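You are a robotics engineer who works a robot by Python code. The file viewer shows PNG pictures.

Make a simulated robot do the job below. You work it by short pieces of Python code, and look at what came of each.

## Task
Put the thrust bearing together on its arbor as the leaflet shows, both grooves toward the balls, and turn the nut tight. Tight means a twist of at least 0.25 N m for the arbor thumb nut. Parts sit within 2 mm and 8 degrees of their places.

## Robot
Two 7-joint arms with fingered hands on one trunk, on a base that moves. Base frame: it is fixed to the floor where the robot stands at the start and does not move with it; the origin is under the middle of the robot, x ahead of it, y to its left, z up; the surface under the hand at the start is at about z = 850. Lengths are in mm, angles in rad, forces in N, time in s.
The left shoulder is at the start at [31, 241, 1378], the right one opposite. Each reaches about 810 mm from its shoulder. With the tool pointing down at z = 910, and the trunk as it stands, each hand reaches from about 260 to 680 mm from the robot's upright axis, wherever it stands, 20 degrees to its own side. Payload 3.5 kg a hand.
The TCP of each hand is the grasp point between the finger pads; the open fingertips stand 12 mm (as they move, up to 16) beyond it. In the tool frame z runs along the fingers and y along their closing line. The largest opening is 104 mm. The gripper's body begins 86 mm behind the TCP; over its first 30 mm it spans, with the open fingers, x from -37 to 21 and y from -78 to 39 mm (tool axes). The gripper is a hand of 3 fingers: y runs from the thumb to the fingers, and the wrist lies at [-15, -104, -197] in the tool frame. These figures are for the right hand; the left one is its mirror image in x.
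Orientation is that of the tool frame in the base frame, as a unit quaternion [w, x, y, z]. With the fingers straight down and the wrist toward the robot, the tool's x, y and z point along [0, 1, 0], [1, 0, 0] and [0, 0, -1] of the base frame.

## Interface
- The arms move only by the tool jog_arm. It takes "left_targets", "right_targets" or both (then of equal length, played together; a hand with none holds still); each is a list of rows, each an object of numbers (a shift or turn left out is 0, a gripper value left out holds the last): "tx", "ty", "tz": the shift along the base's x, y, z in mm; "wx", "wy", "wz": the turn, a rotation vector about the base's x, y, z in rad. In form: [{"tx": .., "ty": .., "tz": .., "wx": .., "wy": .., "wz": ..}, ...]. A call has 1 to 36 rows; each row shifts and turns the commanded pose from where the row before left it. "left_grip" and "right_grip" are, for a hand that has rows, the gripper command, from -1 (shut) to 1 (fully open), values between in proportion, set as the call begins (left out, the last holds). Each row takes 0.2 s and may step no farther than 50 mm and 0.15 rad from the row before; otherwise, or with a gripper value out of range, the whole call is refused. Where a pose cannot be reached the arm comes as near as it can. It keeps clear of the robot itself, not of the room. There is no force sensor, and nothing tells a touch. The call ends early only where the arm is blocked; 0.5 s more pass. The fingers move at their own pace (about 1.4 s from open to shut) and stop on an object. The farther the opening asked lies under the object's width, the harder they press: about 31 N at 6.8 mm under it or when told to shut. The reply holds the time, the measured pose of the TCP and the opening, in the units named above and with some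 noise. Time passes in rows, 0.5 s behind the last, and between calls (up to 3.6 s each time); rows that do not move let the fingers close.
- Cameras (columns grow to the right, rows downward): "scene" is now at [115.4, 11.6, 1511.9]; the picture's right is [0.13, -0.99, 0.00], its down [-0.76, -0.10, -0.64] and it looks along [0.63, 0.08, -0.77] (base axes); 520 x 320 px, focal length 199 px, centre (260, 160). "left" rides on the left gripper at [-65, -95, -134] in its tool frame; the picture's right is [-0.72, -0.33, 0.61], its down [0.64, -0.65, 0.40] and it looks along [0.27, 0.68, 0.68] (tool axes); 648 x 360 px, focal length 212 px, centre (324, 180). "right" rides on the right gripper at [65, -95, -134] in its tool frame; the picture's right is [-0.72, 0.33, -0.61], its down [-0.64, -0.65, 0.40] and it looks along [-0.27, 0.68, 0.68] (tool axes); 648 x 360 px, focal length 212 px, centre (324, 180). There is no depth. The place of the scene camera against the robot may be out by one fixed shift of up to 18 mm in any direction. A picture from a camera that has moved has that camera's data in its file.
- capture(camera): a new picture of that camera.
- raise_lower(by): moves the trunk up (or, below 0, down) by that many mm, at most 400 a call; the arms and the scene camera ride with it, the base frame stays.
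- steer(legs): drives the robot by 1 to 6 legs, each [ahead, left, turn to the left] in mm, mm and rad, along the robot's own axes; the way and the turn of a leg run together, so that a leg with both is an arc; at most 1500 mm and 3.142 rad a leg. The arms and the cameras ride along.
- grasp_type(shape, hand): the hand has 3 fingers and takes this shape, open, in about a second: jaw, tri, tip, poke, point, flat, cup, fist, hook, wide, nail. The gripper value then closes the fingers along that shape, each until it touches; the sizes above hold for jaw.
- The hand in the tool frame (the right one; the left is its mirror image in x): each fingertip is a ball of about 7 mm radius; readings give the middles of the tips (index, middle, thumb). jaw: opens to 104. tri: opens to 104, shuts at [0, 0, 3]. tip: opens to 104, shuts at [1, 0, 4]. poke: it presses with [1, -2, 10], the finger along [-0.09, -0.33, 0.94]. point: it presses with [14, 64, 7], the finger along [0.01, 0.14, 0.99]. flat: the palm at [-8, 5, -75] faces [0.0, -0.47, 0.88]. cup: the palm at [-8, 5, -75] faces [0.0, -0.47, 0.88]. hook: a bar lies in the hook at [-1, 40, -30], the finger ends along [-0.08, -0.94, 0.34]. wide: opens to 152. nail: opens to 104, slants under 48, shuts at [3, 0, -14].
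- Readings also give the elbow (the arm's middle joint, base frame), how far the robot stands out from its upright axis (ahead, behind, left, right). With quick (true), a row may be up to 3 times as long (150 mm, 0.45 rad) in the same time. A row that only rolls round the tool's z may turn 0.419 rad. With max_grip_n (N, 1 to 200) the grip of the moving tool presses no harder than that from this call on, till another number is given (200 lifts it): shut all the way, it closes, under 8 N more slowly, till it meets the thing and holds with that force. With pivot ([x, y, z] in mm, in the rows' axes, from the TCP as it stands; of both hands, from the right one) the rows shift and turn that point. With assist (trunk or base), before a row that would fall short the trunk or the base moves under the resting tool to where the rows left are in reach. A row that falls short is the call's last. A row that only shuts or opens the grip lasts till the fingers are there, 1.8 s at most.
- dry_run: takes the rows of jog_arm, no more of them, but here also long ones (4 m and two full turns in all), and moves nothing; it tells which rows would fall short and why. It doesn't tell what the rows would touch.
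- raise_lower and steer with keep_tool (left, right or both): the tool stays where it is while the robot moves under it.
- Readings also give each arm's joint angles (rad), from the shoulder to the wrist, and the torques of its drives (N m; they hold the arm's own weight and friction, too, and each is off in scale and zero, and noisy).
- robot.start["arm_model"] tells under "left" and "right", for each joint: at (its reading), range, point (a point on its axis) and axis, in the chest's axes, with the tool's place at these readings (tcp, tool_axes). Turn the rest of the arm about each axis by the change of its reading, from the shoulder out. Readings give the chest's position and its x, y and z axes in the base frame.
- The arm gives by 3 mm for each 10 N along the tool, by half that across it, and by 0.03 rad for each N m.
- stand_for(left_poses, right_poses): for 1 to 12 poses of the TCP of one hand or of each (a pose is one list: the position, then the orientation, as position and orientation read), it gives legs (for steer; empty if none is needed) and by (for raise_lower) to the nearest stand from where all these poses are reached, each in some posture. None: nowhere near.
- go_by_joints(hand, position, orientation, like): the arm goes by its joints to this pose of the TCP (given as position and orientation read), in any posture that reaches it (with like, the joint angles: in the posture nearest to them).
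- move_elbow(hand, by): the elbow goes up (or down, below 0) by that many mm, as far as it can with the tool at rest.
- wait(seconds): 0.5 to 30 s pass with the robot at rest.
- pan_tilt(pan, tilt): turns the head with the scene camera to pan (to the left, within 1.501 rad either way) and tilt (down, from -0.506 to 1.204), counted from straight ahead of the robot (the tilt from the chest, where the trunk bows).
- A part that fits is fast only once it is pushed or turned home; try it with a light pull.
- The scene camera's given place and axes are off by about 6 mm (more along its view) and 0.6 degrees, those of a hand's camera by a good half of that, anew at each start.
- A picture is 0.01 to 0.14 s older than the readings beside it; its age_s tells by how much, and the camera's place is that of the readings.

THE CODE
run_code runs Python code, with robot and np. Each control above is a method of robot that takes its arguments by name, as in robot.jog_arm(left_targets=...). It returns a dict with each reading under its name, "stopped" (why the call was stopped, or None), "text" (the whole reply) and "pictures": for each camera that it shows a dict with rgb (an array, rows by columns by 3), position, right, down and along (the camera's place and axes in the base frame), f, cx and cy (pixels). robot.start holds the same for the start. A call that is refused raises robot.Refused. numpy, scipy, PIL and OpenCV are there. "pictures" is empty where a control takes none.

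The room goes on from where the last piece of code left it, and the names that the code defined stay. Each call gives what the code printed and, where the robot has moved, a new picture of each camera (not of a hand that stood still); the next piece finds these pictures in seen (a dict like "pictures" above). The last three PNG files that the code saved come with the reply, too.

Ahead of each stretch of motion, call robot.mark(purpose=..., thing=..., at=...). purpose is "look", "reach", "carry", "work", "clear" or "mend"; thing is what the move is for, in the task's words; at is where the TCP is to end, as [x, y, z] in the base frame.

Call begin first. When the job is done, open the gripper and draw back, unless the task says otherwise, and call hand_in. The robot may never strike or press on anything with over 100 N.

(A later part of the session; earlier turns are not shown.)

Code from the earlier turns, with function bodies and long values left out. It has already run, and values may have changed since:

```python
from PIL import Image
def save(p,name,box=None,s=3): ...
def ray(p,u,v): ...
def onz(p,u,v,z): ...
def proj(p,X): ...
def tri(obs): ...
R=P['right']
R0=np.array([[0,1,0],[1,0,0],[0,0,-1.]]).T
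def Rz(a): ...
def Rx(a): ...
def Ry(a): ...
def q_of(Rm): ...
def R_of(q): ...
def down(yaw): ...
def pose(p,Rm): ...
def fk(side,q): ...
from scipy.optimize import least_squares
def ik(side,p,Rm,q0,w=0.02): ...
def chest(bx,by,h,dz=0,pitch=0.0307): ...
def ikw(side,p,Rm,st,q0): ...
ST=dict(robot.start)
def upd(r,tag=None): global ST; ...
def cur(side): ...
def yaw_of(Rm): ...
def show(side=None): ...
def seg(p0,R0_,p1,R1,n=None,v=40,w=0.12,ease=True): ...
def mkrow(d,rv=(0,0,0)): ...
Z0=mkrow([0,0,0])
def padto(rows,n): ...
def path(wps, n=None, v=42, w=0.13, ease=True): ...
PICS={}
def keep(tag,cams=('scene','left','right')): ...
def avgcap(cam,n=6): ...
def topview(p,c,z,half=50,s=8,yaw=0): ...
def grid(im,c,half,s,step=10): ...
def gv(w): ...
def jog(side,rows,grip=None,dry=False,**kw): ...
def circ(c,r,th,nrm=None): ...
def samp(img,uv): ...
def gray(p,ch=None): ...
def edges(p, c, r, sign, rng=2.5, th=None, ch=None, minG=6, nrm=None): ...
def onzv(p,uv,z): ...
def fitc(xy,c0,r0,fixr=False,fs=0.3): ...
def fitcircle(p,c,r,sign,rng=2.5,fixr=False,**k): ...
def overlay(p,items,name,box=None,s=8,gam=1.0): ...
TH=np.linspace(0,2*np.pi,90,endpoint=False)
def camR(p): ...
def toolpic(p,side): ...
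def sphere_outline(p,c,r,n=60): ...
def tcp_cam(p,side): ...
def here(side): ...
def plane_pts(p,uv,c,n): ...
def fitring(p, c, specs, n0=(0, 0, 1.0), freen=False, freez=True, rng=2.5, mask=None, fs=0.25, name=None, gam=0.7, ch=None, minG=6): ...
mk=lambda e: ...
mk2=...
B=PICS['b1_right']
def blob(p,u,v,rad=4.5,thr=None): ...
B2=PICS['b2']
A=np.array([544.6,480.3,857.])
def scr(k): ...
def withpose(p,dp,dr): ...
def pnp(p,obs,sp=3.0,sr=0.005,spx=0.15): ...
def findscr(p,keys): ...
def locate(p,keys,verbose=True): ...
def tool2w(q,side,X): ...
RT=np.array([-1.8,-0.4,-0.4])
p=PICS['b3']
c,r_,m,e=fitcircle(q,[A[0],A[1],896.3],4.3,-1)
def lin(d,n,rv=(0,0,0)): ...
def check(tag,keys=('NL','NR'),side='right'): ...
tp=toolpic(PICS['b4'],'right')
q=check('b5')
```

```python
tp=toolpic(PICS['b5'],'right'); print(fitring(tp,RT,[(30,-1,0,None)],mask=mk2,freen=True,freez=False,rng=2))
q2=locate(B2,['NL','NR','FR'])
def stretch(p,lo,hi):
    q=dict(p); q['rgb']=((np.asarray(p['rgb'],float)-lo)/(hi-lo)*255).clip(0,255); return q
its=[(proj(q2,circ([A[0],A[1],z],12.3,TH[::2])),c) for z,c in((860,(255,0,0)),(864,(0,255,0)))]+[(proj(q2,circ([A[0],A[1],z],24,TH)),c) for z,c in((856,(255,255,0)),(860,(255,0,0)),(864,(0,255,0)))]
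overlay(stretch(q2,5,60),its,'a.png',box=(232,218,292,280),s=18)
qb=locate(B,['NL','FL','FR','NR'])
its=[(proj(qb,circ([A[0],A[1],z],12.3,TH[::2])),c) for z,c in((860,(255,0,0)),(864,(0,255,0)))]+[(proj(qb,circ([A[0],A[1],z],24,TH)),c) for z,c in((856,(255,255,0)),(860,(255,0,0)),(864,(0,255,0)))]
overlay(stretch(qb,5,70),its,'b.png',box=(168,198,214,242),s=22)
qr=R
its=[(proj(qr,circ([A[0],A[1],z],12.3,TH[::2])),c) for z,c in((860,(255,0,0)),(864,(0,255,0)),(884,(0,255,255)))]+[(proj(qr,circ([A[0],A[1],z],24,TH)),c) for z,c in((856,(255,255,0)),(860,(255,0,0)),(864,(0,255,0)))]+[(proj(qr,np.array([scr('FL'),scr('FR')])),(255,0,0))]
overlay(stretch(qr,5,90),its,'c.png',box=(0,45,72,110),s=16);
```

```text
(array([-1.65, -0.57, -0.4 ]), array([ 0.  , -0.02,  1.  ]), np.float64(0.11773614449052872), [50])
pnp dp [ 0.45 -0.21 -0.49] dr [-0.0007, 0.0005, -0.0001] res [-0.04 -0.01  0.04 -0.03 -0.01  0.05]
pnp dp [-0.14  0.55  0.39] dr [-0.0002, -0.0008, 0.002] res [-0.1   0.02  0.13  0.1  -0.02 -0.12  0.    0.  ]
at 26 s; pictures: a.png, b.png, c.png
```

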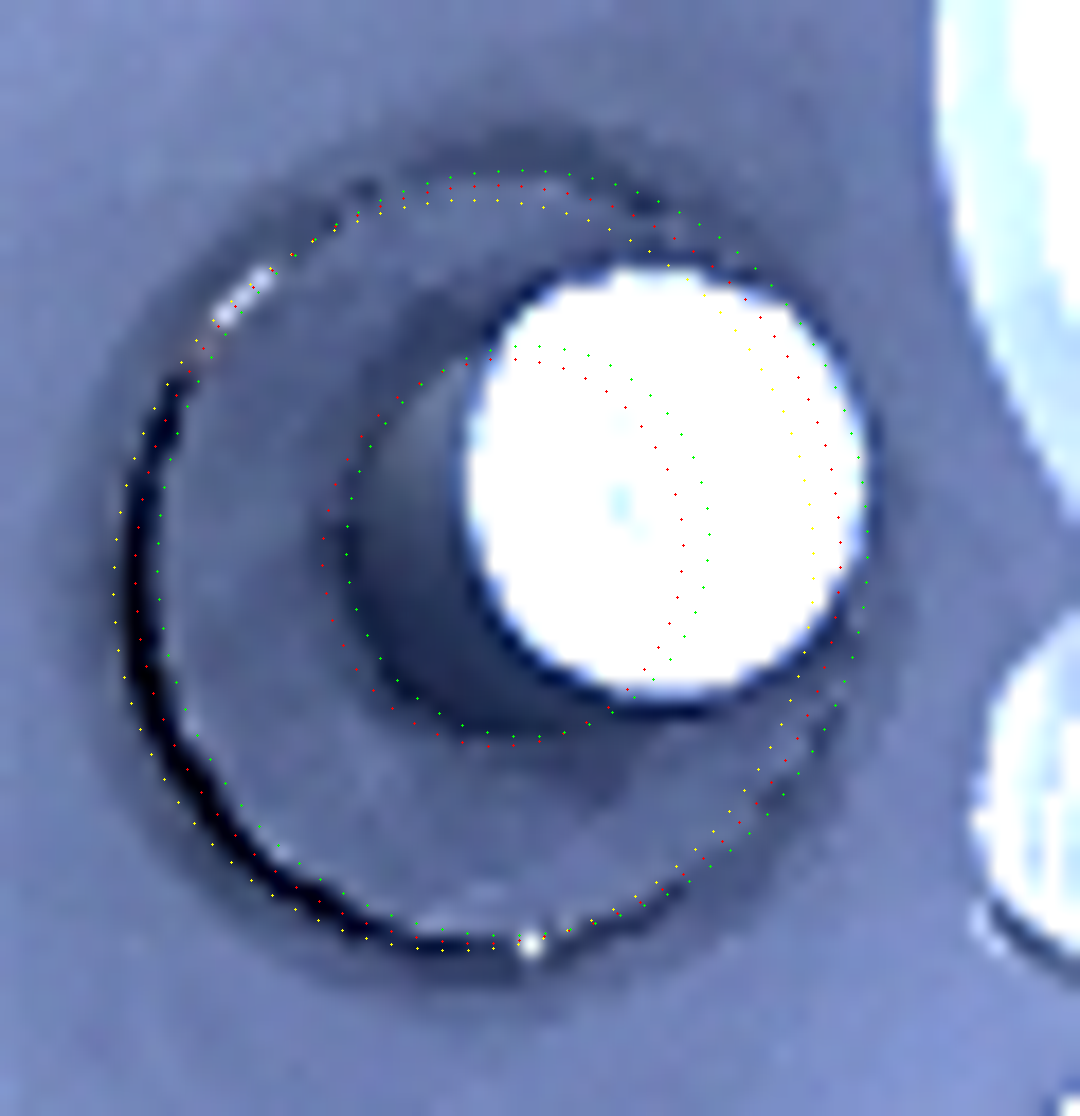

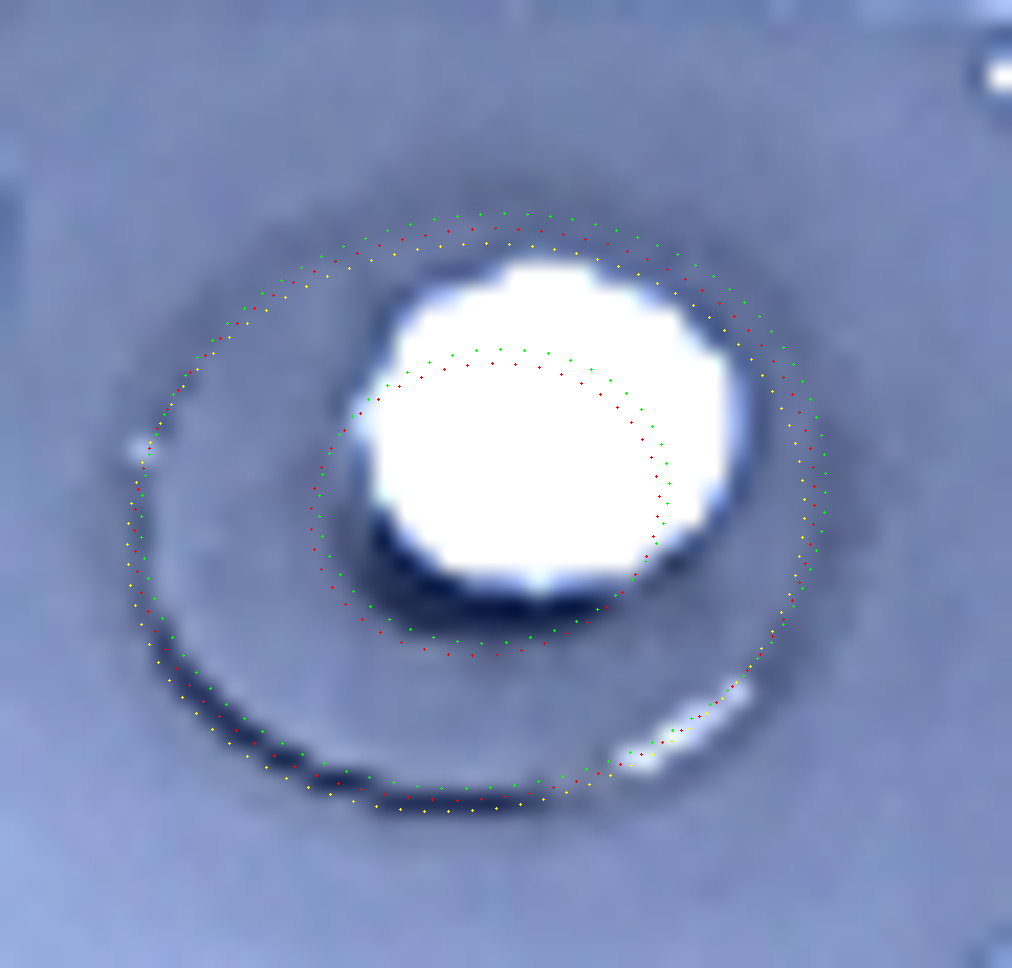

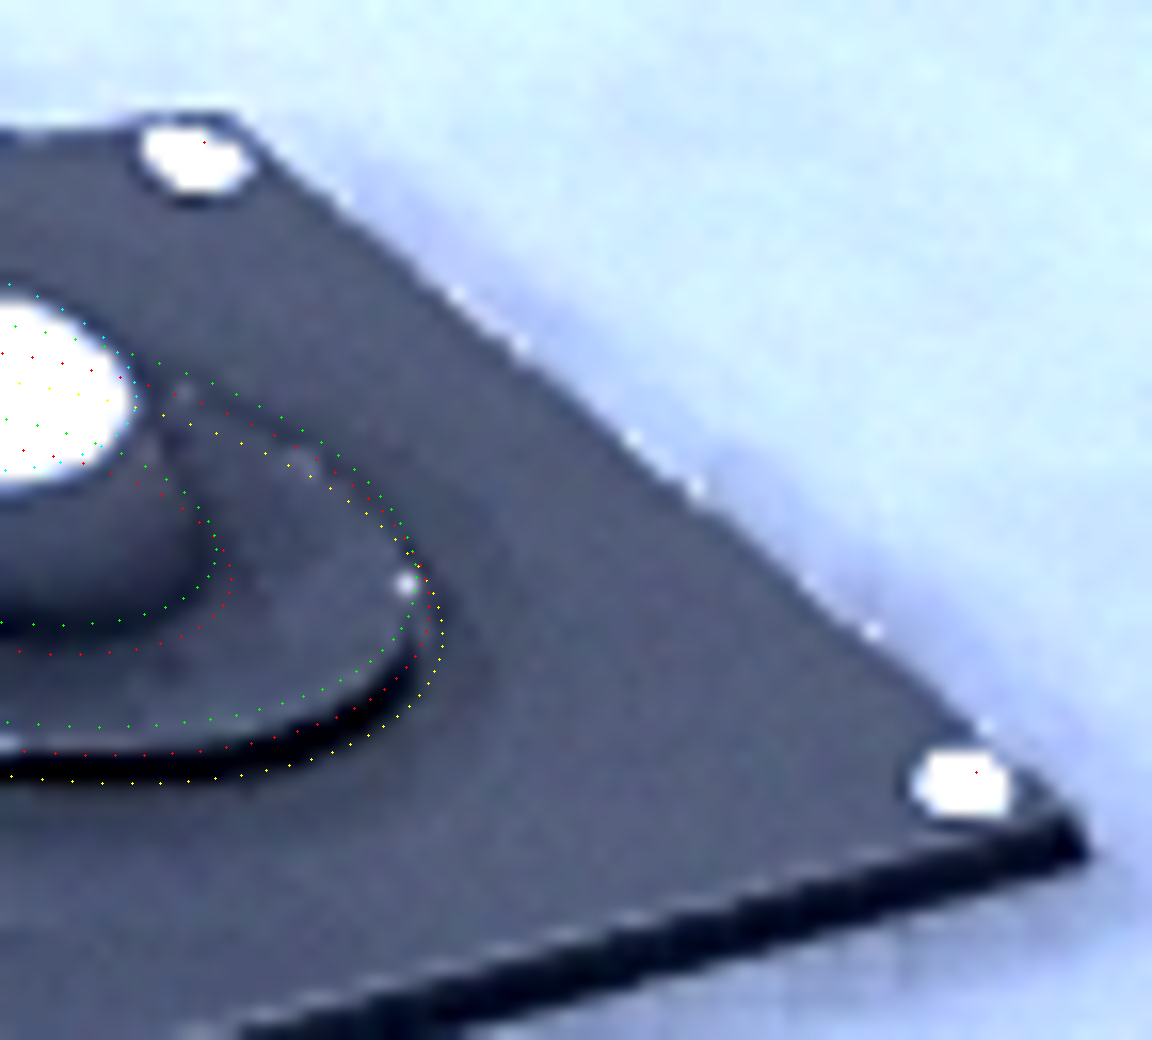

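```python
robot.mark(purpose="clear",thing="lower race",at=[575,420,1165])
r=jog('right',[mkrow([0,0,3]),Z0,Z0]+path([(np.zeros(3),R0),([0,0,75],R0)],n=4),grip=gv(78)); show('right')
q=check('b6',('NL','NR'))
save(q,'a.png',(200,160,360,320),7)
print(fitring(q,[A[0],A[1],871],[(30,-1,0,None)],freen=False,rng=2,name='b.png'))
```

```text
right [544.5 481.5 946.1] yaw 0.851 z [-0.002, 0.001, -1.0] w 78.3 q [0.82, 0.545, -1.529, 1.955, 0.456, -0.932, 0.625] el [404.3, 129.4, 1187.0]
t 28.1 base [210.0, 521.7, -0.089] chest [222.4, 519.8, 1377.8]
pnp dp [ 0.7   0.32 -0.73] dr [0.0001, -0.0003, -0.0003] res [ 0.    0.01 -0.   -0.01]
(array([544.46, 480.37, 870.62]), array([-0., -0.,  1.]), np.float64(0.13656896249741202), [88])
at 28 s; pictures: scene, right, a.png, b.png
```

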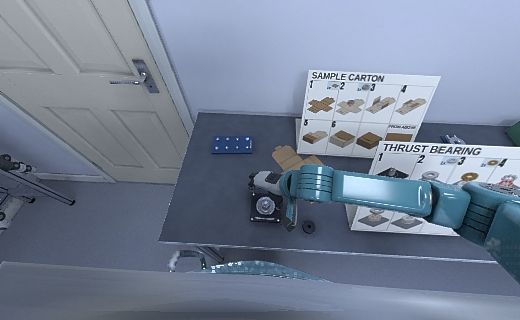

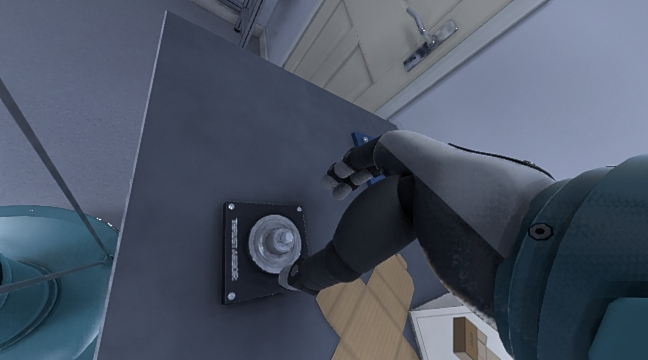

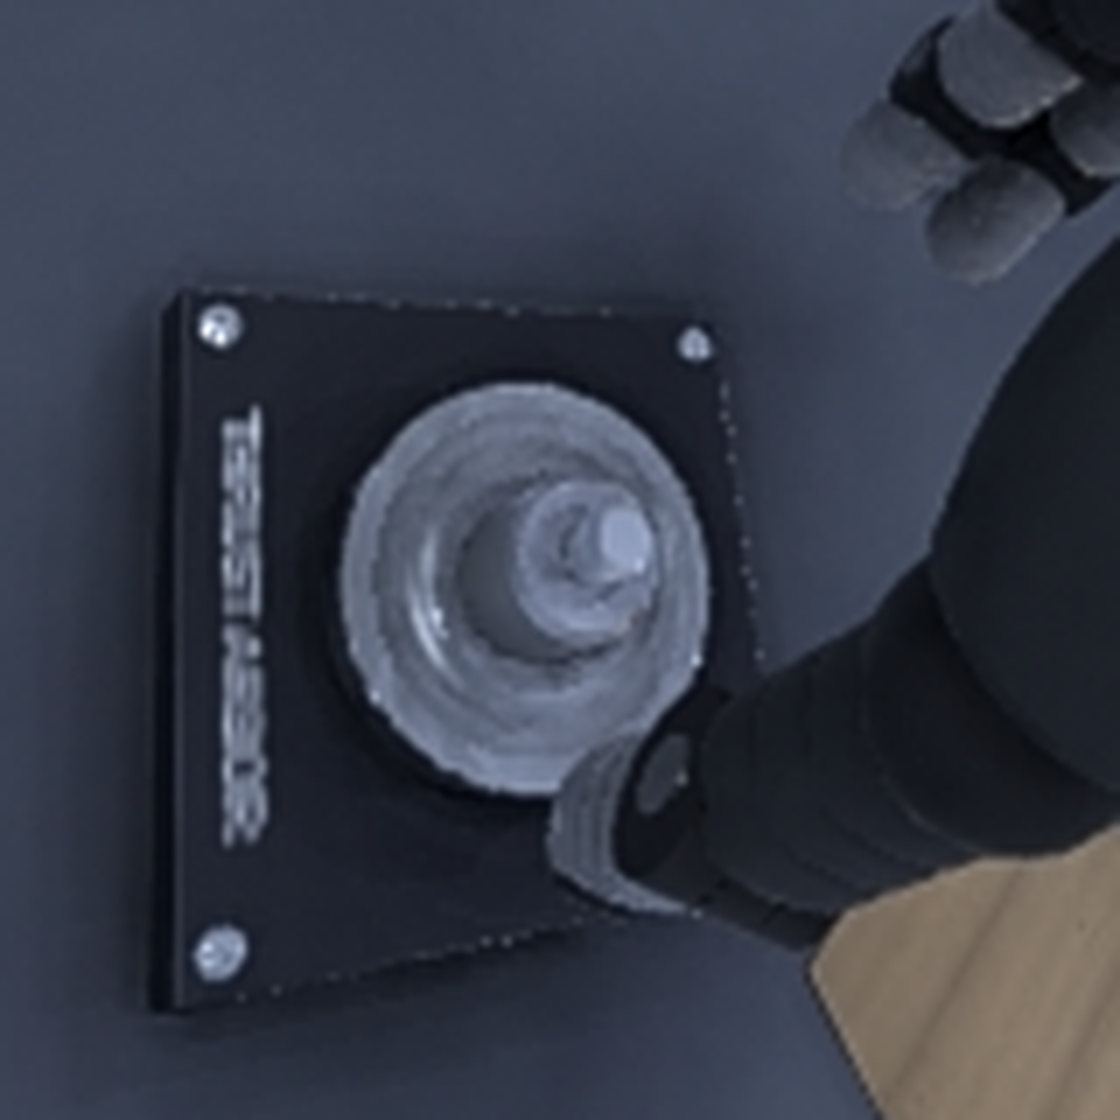

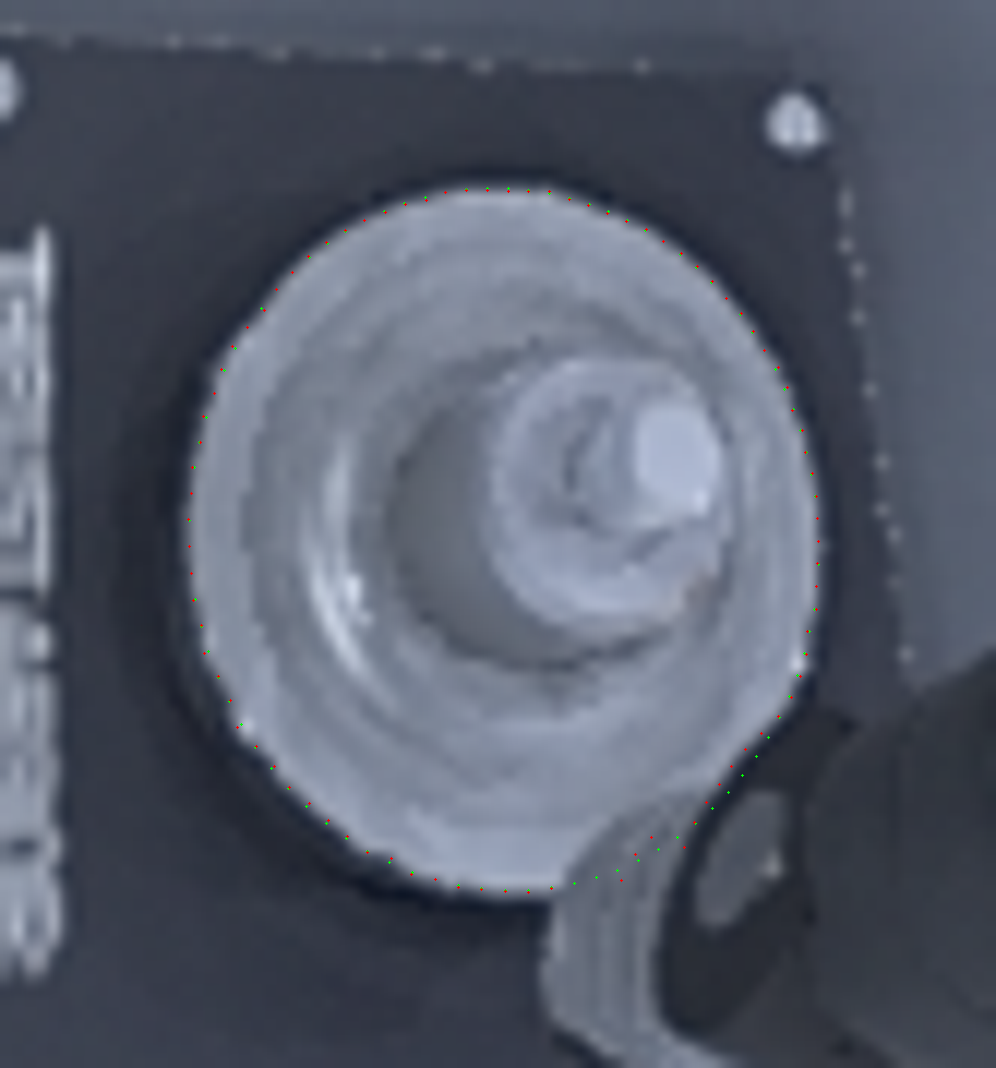

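```python
def plane(p,a,b):
    o,d1=ray(p,*a);_,d2=ray(p,*b);n=np.cross(d1,d2);n/=np.linalg.norm(n);return n,n@o
for a,b in [(((0,80),(85,219)),((0,85),(108,257))),(((0,238),(88,241)),((0,283),(108,258)))]:
    n1,d1=plane(B,*a);n2,d2=plane(PICS['b6'],*b)
    print([ (Rz(0.089)@(np.linalg.solve([n1,n2,[0,0,1]],[d1,d2,z])-[210,521.7,0])).round() for z in(300,600,850,1100)], np.degrees(np.arccos(abs(n1@n2))))
print(fitring(PICS['r1a'],[691,-294,872],[(12.5,1,0,None)],freez=False))
for t in('p2_right','r1a'):
    for z in (869,871): print(t,fitcircle(PICS[t],[691,-294,z],12.5,1,ch=[1,0,0])[:3])
for z in (870,): print('race2',fitcircle(PICS['p2_right'],[781,-301,z],30,-1)[:3],fitcircle(PICS['p2_right'],[781,-301,z],12.5,1)[:3])
for st in [(165,-150,-0.089,0),(175,-130,-0.089,0),(185,-130,-0.089,0)]:
  for yaw in (0.85,0.95):
    q_,e,pts=ikw('right',[691,-294,870],down(yaw),st,np.array([0.8,0.4,-1.3,1.2,1.3,-0.6,-0.5]))
    print(st,yaw,round(e,1),q_)
```

```text
[array([162.,  75., 300.]), array([184.,  34., 600.]), array([201.,  -1., 850.]), array([ 219.,  -35., 1100.])] 0.40790286577691376
[array([167.,  75., 300.]), array([144.,  17., 600.]), array([125., -31., 850.]), array([ 106.,  -79., 1100.])] 18.028469760706756
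(array([ 690.32, -294.23,  872.  ]), array([0., 0., 1.]), np.float64(0.167635160874819), [90])
p2_right (array([ 694.23, -293.14,  869.  ]), np.float64(12.00553506551823), np.float64(0.26486523748166935))
p2_right (array([ 693.05, -293.74,  871.  ]), np.float64(11.94502718909323), np.float64(0.2592277650294381))
r1a (array([ 692.4 , -293.63,  869.  ]), np.float64(12.424560925388368), np.float64(0.15842524590715712))
r1a (array([ 690.99, -294.03,  871.  ]), np.float64(12.334187446089265), np.float64(0.16085043452031922))
race2 (array([ 783.39, -300.96,  870.  ]), np.float64(30.142613385136173), np.float64(0.3468187451401583)) (array([ 783.18, -300.75,  870.  ]), np.float64(11.87823610201183), np.float64(0.3080217280459232))
(165, -150, -0.089, 0) 0.85 0.0 [ 0.88  0.28 -1.24  0.83  1.4  -0.61 -0.67]
(165, -150, -0.089, 0) 0.95 0.0 [ 0.88  0.25 -1.18  0.74  1.49 -0.68 -0.9 ]
(175, -130, -0.089, 0) 0.85 0.0 [ 0.86  0.36 -1.24  0.91  1.4  -0.61 -0.66]
(175, -130, -0.089, 0) 0.95 0.0 [ 0.86  0.33 -1.18  0.83  1.49 -0.68 -0.88]
(185, -130, -0.089, 0) 0.85 0.0 [ 0.84  0.4  -1.26  0.99  1.35 -0.6  -0.59]
(185, -130, -0.089, 0) 0.95 0.0 [ 0.84  0.37 -1.21  0.92  1.46 -0.67 -0.81]
at 28 s; pictures: none, as the robot has not moved
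```

```python
robot.mark(purpose="reach",thing="cage on the rack",at=[690,-293,870])
pr,Rr=cur('right')
rows=path([(pr,Rr),([562,445,1070],down(0.85)),([600,365,1165],down(0.87))])
t=jog('right',rows,dry=True)
if 'every row' in t:
    r=jog('right',rows); 
    r=upd(robot.steer(legs=[[19,-663,0]])); show()
    PICS['c1']=avgcap('right',3)
```

```text
every row is in reach
left [ 448.7  332.  1122.2] yaw 0.213 z [-0.001, -0.004, -1.0] w 103.5 q [-0.588, 0.538, 1.056, 2.414, 0.956, -1.545, 0.134] el [110.8, 288.9, 1171.1]
right [ 558.4 -291.2 1164.5] yaw 0.864 z [0.002, -0.001, -1.0] w 78.3 q [1.272, 0.913, -1.248, 2.175, 1.262, -1.108, 0.291] el [358.9, -619.5, 1323.6]
t 34.2 base [166.4, -135.3, -0.09] chest [183.3, -137.8, 1380.9]
at 34 s; pictures: scene, right, left
```

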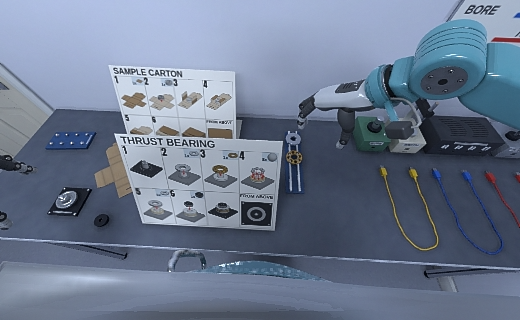

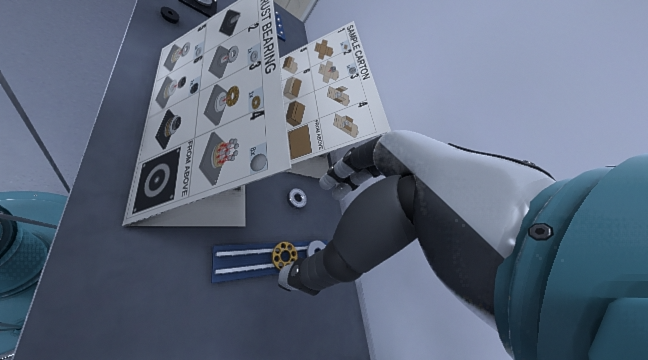

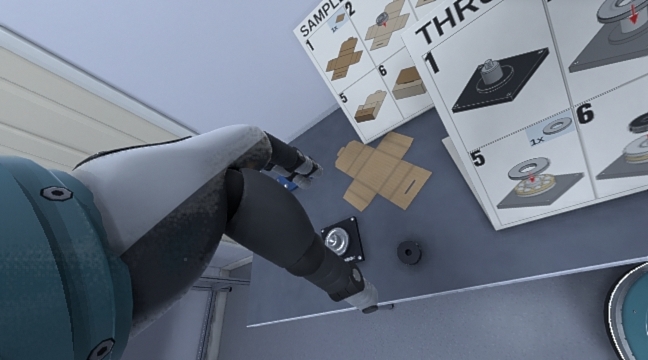

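```python
pr,Rr=cur('right')
print(fitcircle(PICS['c1'],[691,-294,871],12.4,1,ch=[1,0,0])[:3])
Y=0.95
tg=np.array([691.5,-293.8,915])+1.8*down(Y)[:,0]
rows=path([(pr,Rr),([640,-308,1045],down(0.92)),(tg,down(Y))])
t=jog('right',path([(pr,Rr),([640,-308,1045],down(0.92)),(tg,down(Y)),(tg-[0,0,45],down(Y))]),dry=True)
if 'every row' in t:
    r=jog('right',rows); show('right')
    PICS['c2']=p=avgcap('right',4); save(p,'a.png',(220,150,380,310),7)
    Image.fromarray(grid(topview(p,(691,-294),871,50,10),(691,-294),50,10,10)).save('b.png')
```

```text
(array([ 691.85, -294.7 ,  871.  ]), np.float64(12.141044853214868), np.float64(0.1750781927231495))
every row is in reach
right [ 689.6 -292.6  914.4] yaw 0.955 z [-0.004, -0.001, -1.0] w 78.3 q [0.962, 0.421, -1.326, 1.035, 1.478, -0.691, -0.656] el [405.3, -495.2, 1211.7]
t 36.5 base [166.4, -135.5, -0.09] chest [183.5, -137.5, 1380.5]
at 37 s; pictures: scene, right, a.png, b.png
```

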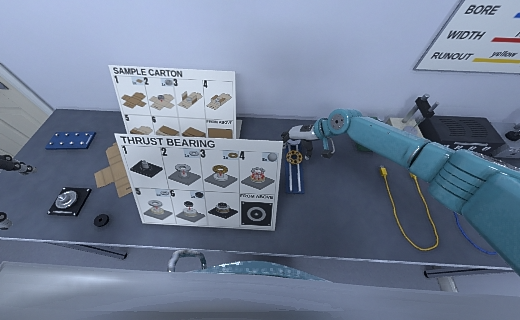

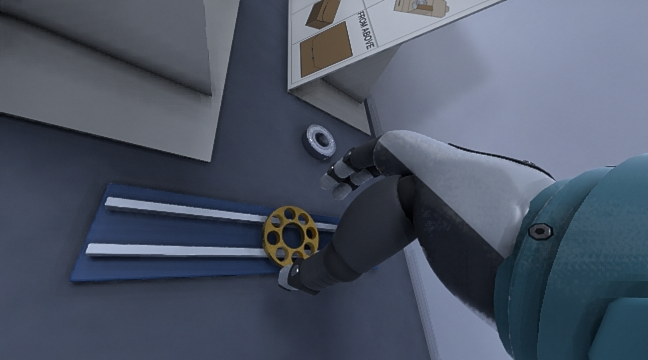

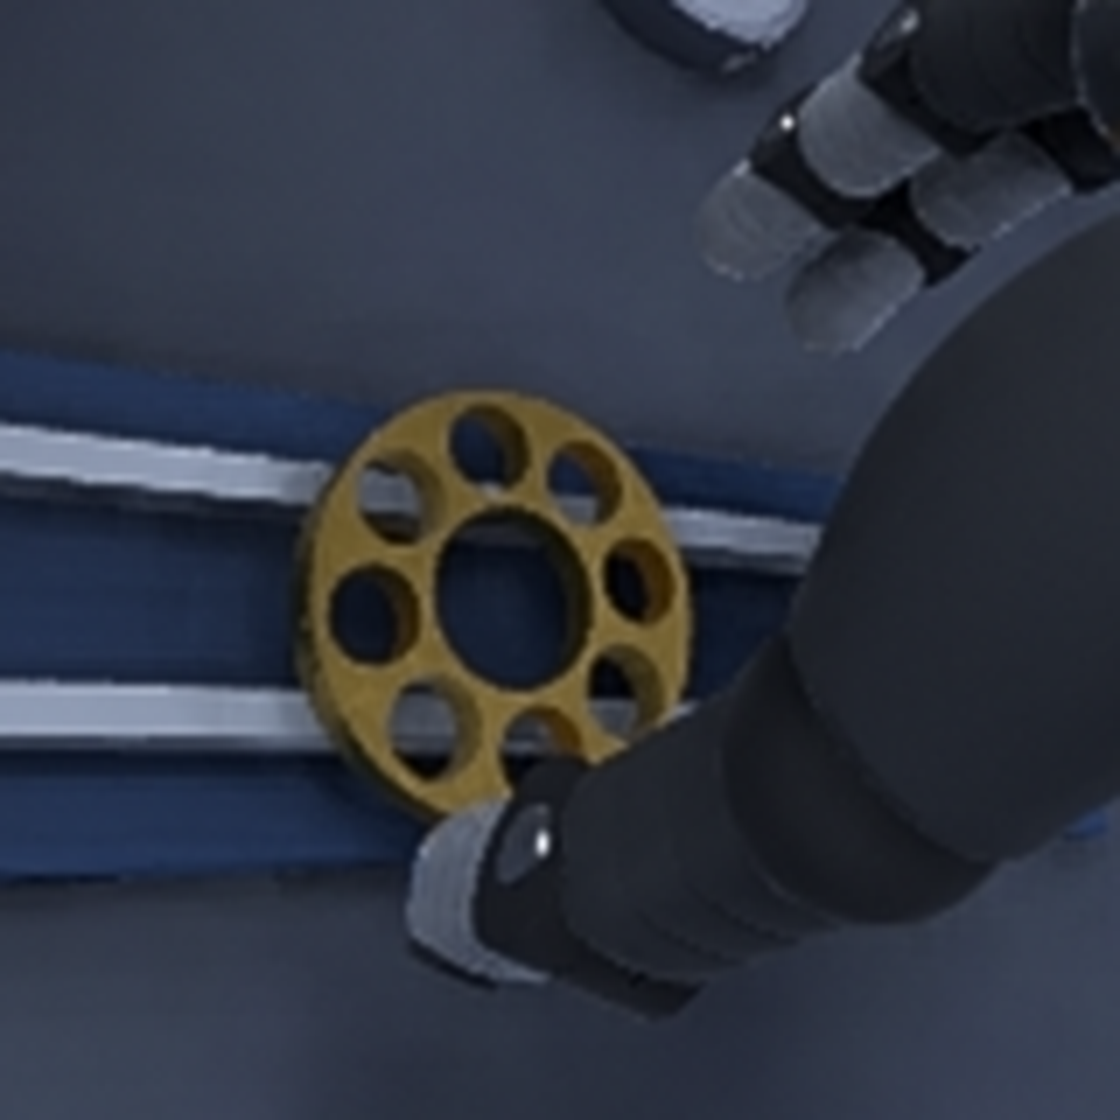

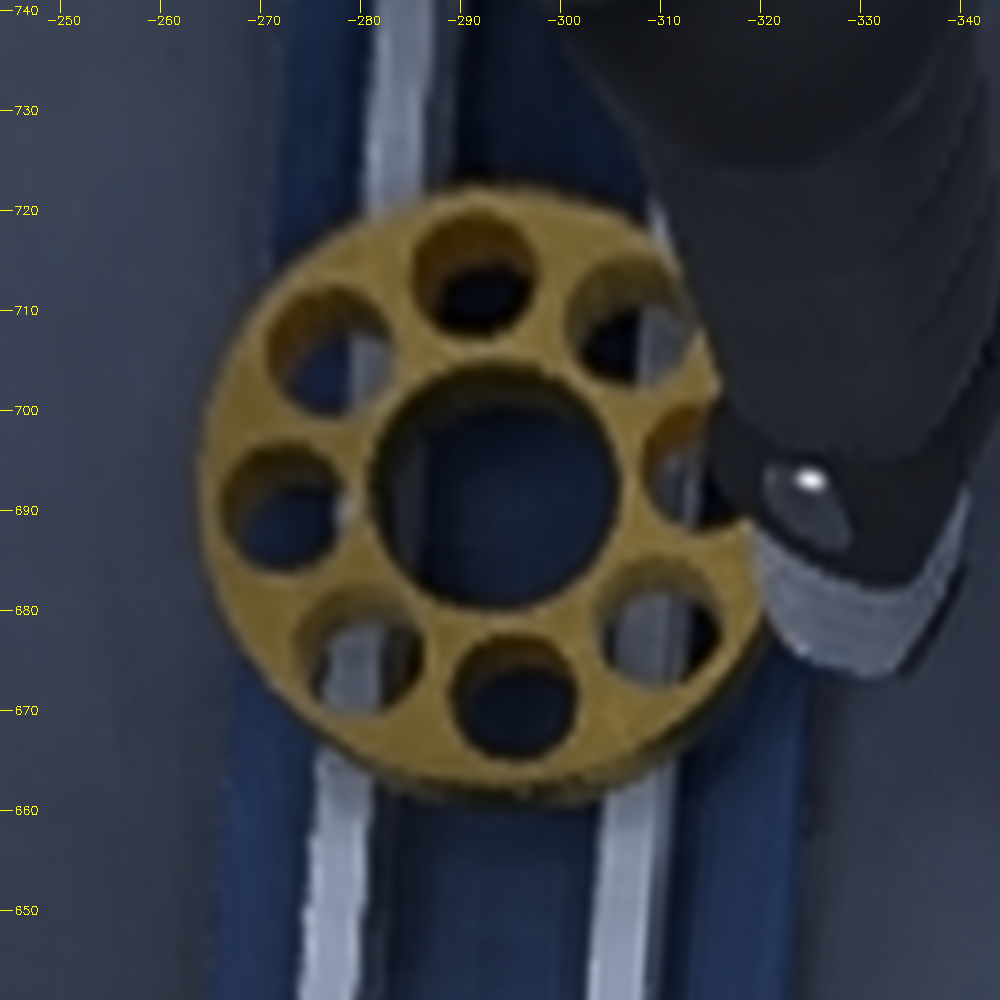

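```python
def fitcage(p,c,ph,Rp=21.3,rp=6.45,Ro=30,Ri=12.7,free=('z',),mask=None,name=None,rng=2,pockets=range(8),usebore=True,sgn=1,minG=8):
    x=np.array([c[0],c[1],c[2],ph,Rp,rp,Ro,Ri,0,0],float); x0=x.copy()
    N=lambda a:np.array([a[8],a[9],1])/np.linalg.norm([a[8],a[9],1])
    def circs(a):
        n=N(a); L=[(a[:3],a[6],-1)]+([(a[:3],a[7],1)] if usebore else [])
        pc=circ(a[:3],a[4],a[3]+np.arange(8)*np.pi/4,n)
        return L+[(pc[k],a[5],1) for k in pockets]
    W=np.array([1e-4,1e-4,1e-4 if 'z' in free else 1e3,1e-4]+[1e-4 if k in free else 1e3 for k in('Rp','rp','Ro','Ri')]+[1e-2 if 'n' in free else 1e4]*2)
    for it in range(4):
        E=[]
        for cc,r,sg in circs(x):
            e=edges(p,cc,r,sg,rng if it==0 else 1.1,th=np.linspace(0,2*np.pi,max(24,int(r*3)),endpoint=False),ch=[0.7,0.5,-0.4],nrm=N(x),minG=minG)
            if mask is not None: e=e[mask(e)]
            E.append(e)
        f=lambda a:np.r_[np.concatenate([np.linalg.norm(plane_pts(p,e,cc,N(a))-cc,axis=1)-r for e,(cc,r,sg) in zip(E,circs(a))]),(a-x0)*W]
        s=least_squares(f,x,loss='soft_l1',f_scale=0.2); x=s.x
    if name: overlay(p,[(proj(p,circ(cc,r,TH,N(x))),(0,255,0)) for cc,r,sg in circs(x)]+[(e,(255,0,0)) for e in E if len(e)],name,s=12,gam=0.7)
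    return x,np.median(abs(s.fun[:-10]))
mk3=lambda e:((e[:,0]-300)*0.55+(e[:,1]-258)*0.83<-1)|(e[:,0]<283)
np.set_printoptions(precision=3)
cg=fitcage(p,[692.3,-293.5,871],0.09,free=('Rp','rp','Ro','Ri'),mask=mk3,name='a.png'); print(cg)
print(fitcage(PICS['r1a'],[691,-294,871],0.09,free=('Rp','rp','Ro','Ri'),pockets=[0,1,2,3,4],mask=lambda e:e[:,0]+e[:,1]<560))
print(fitcage(PICS['c1'],[691.8,-294.7,871],0.09,free=('Rp','rp','Ro','Ri'),pockets=[0,1,2,3,4],mask=lambda e:e[:,1]<261))
cg=fitcage(p,[692.3,-293.5,871],0.09,Rp=21.25,free=('z','rp','Ro','Ri'),mask=mk3); print(cg)
print(tcp_cam(p,'right')[0])
```

```text
(array([ 692.301, -293.455,  871.   ,    0.096,   21.172,    6.481,   29.703,   12.634,   -0.   ,    0.   ]), np.float64(0.10075452150894382))
(array([ 691.061, -293.977,  871.   ,    0.09 ,   21.173,    6.259,   29.865,   12.302,    0.   ,    0.   ]), np.float64(0.1559335504917363))
(array([ 691.638, -294.588,  871.   ,    0.08 ,   21.154,    5.877,   29.915,   12.024,    0.   ,   -0.   ]), np.float64(0.25051293614085424))
(array([ 692.683, -293.321,  870.379,    0.096,   21.25 ,    6.505,   29.807,   12.665,   -0.   ,    0.   ]), np.float64(0.10318661128827777))
[ 689.853 -292.505  915.005]
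at 37 s; pictures: a.png
```

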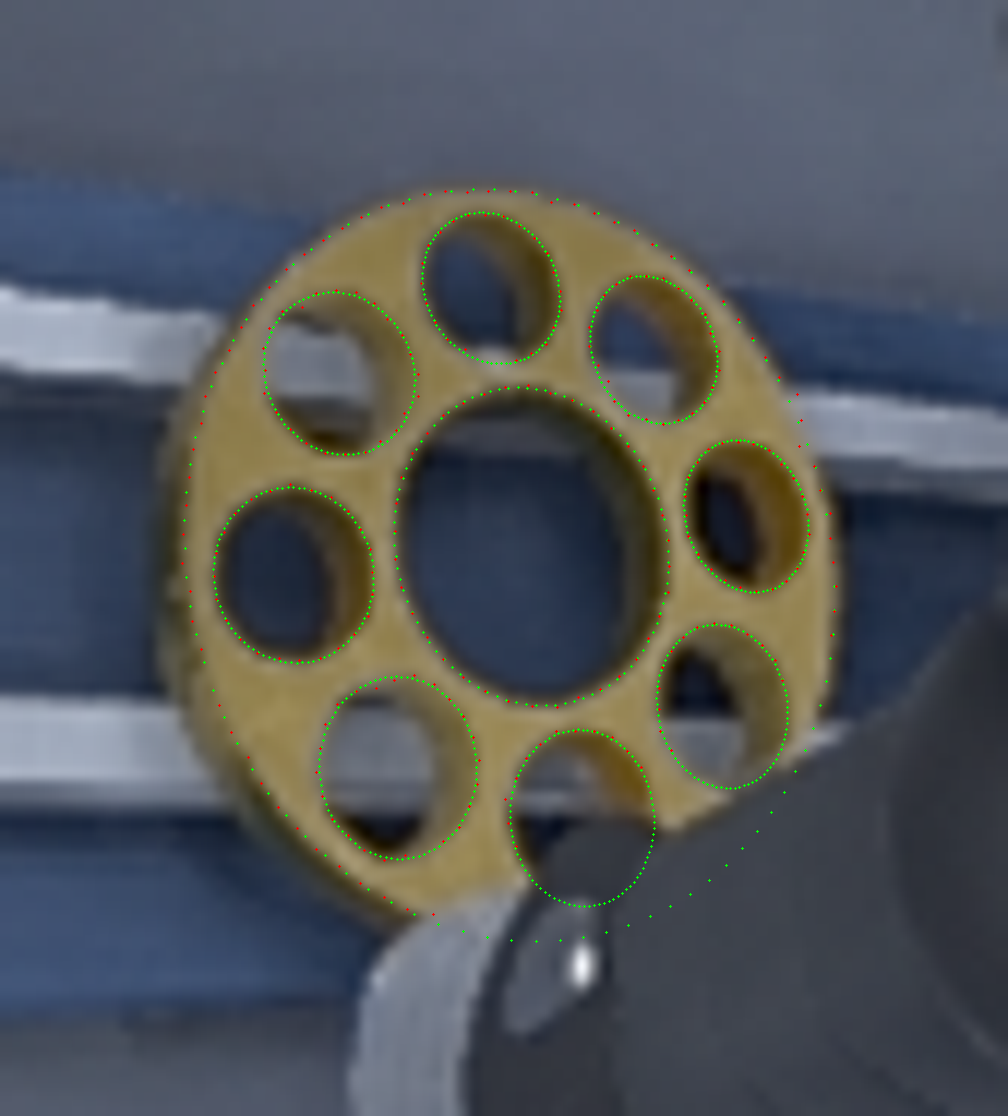

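```python
pc,Rc=tcp_cam(p,'right')
tg=np.array([692.7,-293.3,870.8])+1.8*Rc[:,0]*[1,1,0]+0.6*Rc[:,1]*[1,1,0]
rows=path([(pc,Rc),(tg,Rc)],n=4)
r=jog('right',rows); show('right')
PICS['c3']=avgcap('right',3); tp=toolpic(PICS['c3'],'right')
# in the tool frame z points down, so angles run the other way
e=np.array([np.cos(0.096),np.sin(0.096),0])@Rc; phT=np.arctan2(e[1],e[0])
cg=fitcage(tp,[-1.8,-0.6,0.4],phT,Rp=21.25,rp=6.5,Ro=29.8,Ri=12.66,mask=mk2,name='a.png',rng=2.5); print(cg)
```

```text
right [ 690.2 -292.1  871. ] yaw 0.951 z [-0.003, 0.003, -1.0] w 78.3 q [0.895, 0.307, -1.267, 0.803, 1.562, -0.654, -0.876] el [407.1, -463.1, 1193.7]
t 37.8 base [166.4, -135.5, -0.09] chest [183.5, -137.5, 1380.5]
(array([-2.327, -0.63 ,  0.591,  2.424, 21.25 ,  6.5  , 29.8  , 12.66 , -0.   ,  0.   ]), np.float64(0.1058368272392265))
at 38 s; pictures: scene, right, a.png
```

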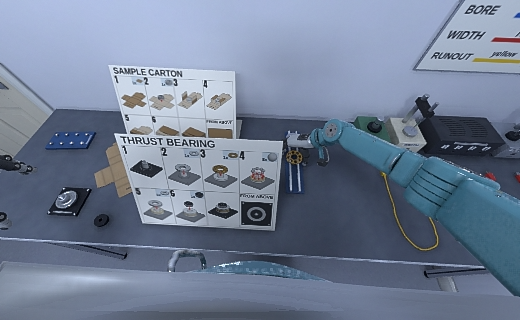

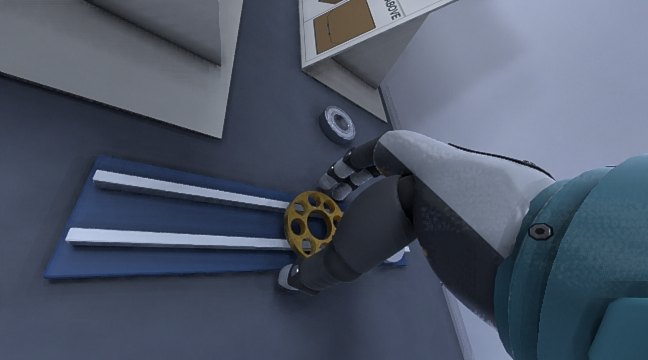

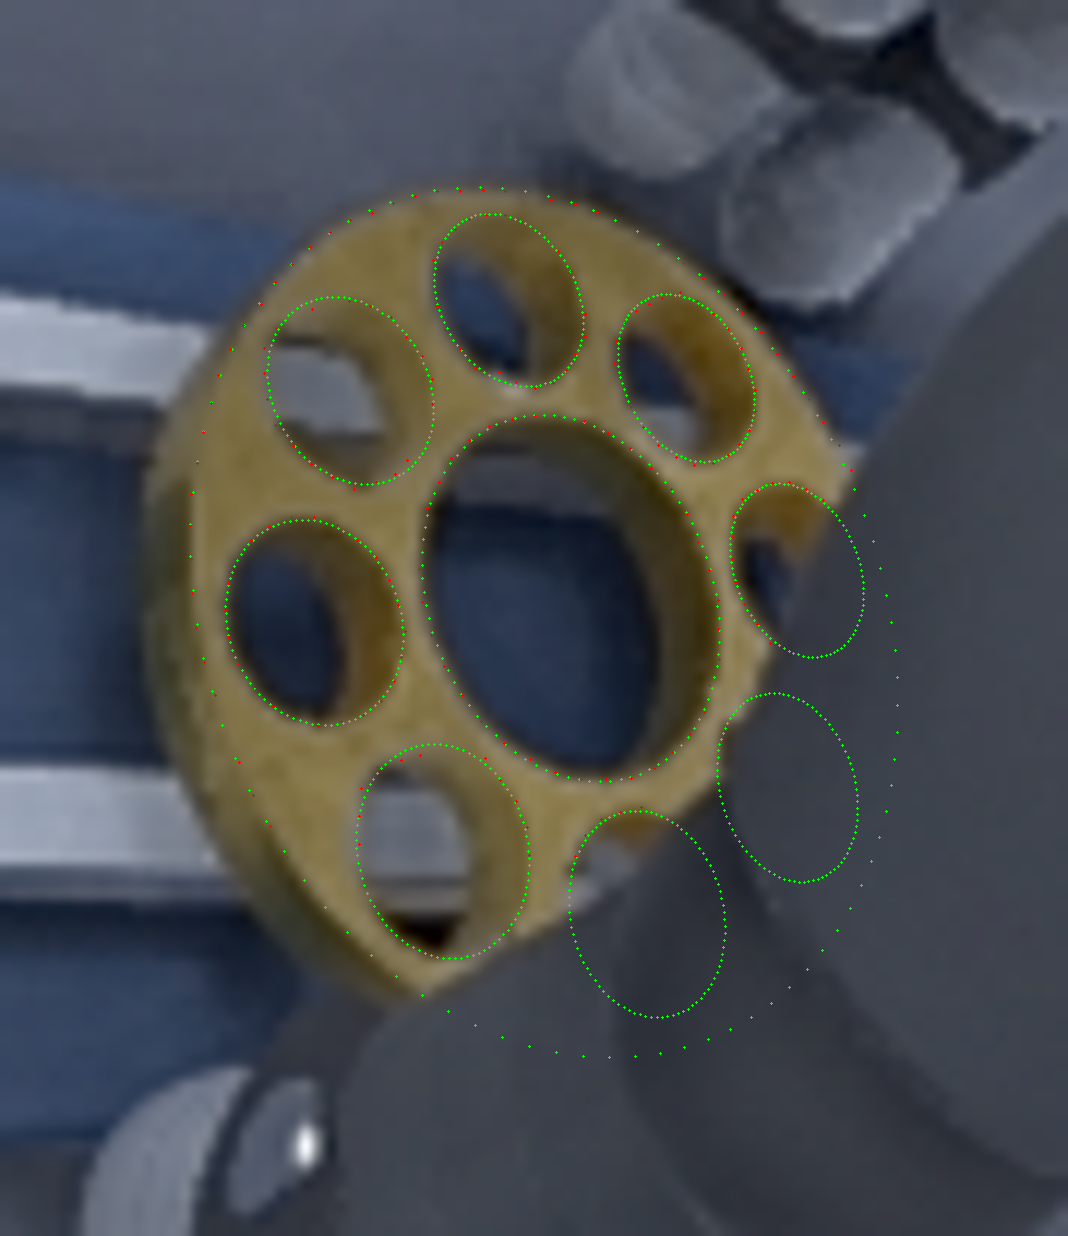

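```python
r=jog('right',[Z0],grip=-1,max_grip_n=12); show('right'); print(ST['right_fingertips'])
if 48<ST['right_grip_width']<60:
    robot.mark(purpose="carry",thing="cage to the arbor",at=[544.5,480,877])
    pr,Rr=cur('right')
    rows=path([(pr,Rr),(pr+[-1,-1,35],Rr),([640,-308,1045],down(0.92)),([545,-300,1165],down(0.85))])
    t=jog('right',rows,dry=True)
    if 'every row' in t:
        r=jog('right',rows); show('right'); print(ST['right_fingertips'])
        PICS['c4']=avgcap('right',3); tp=toolpic(PICS['c4'],'right')
        cg=fitcage(tp,[-1.8,-0.6,0.4],2.424,Rp=21.25,rp=6.5,Ro=29.8,Ri=12.66,mask=mk2,name='a.png',free=('z','n')); print(cg)
```

```text
right [ 690.2 -292.1  871.1] yaw 0.951 z [-0.003, 0.003, -1.0] w 52.9 q [0.895, 0.309, -1.267, 0.805, 1.56, -0.654, -0.874] el [407.1, -463.1, 1193.7]
t 39.3 base [166.4, -135.5, -0.09] chest [183.5, -137.5, 1380.5]
[[5.1, 30.6, 4.1], [-10.8, 32.6, 4.0], [-0.7, -36.7, 3.2]]
every row is in reach
right [ 544.9 -298.3 1165.1] yaw 0.853 z [-0.001, -0.002, -1.0] w 51.0 q [1.292, 0.965, -1.264, 2.231, 1.267, -1.1, 0.323] el [346.5, -628.8, 1324.2]
t 42.8 base [166.4, -135.5, -0.09] chest [183.1, -135.7, 1377.1]
[[6.1, 30.6, 4.3], [-10.8, 31.5, 4.4], [0.2, -35.9, 3.1]]
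(array([-3.719, -1.346,  0.183,  2.372, 21.25 ,  6.5  , 29.8  , 12.66 , -0.006,  0.001]), np.float64(0.10162739446942037))
at 43 s; pictures: scene, right, a.png
```

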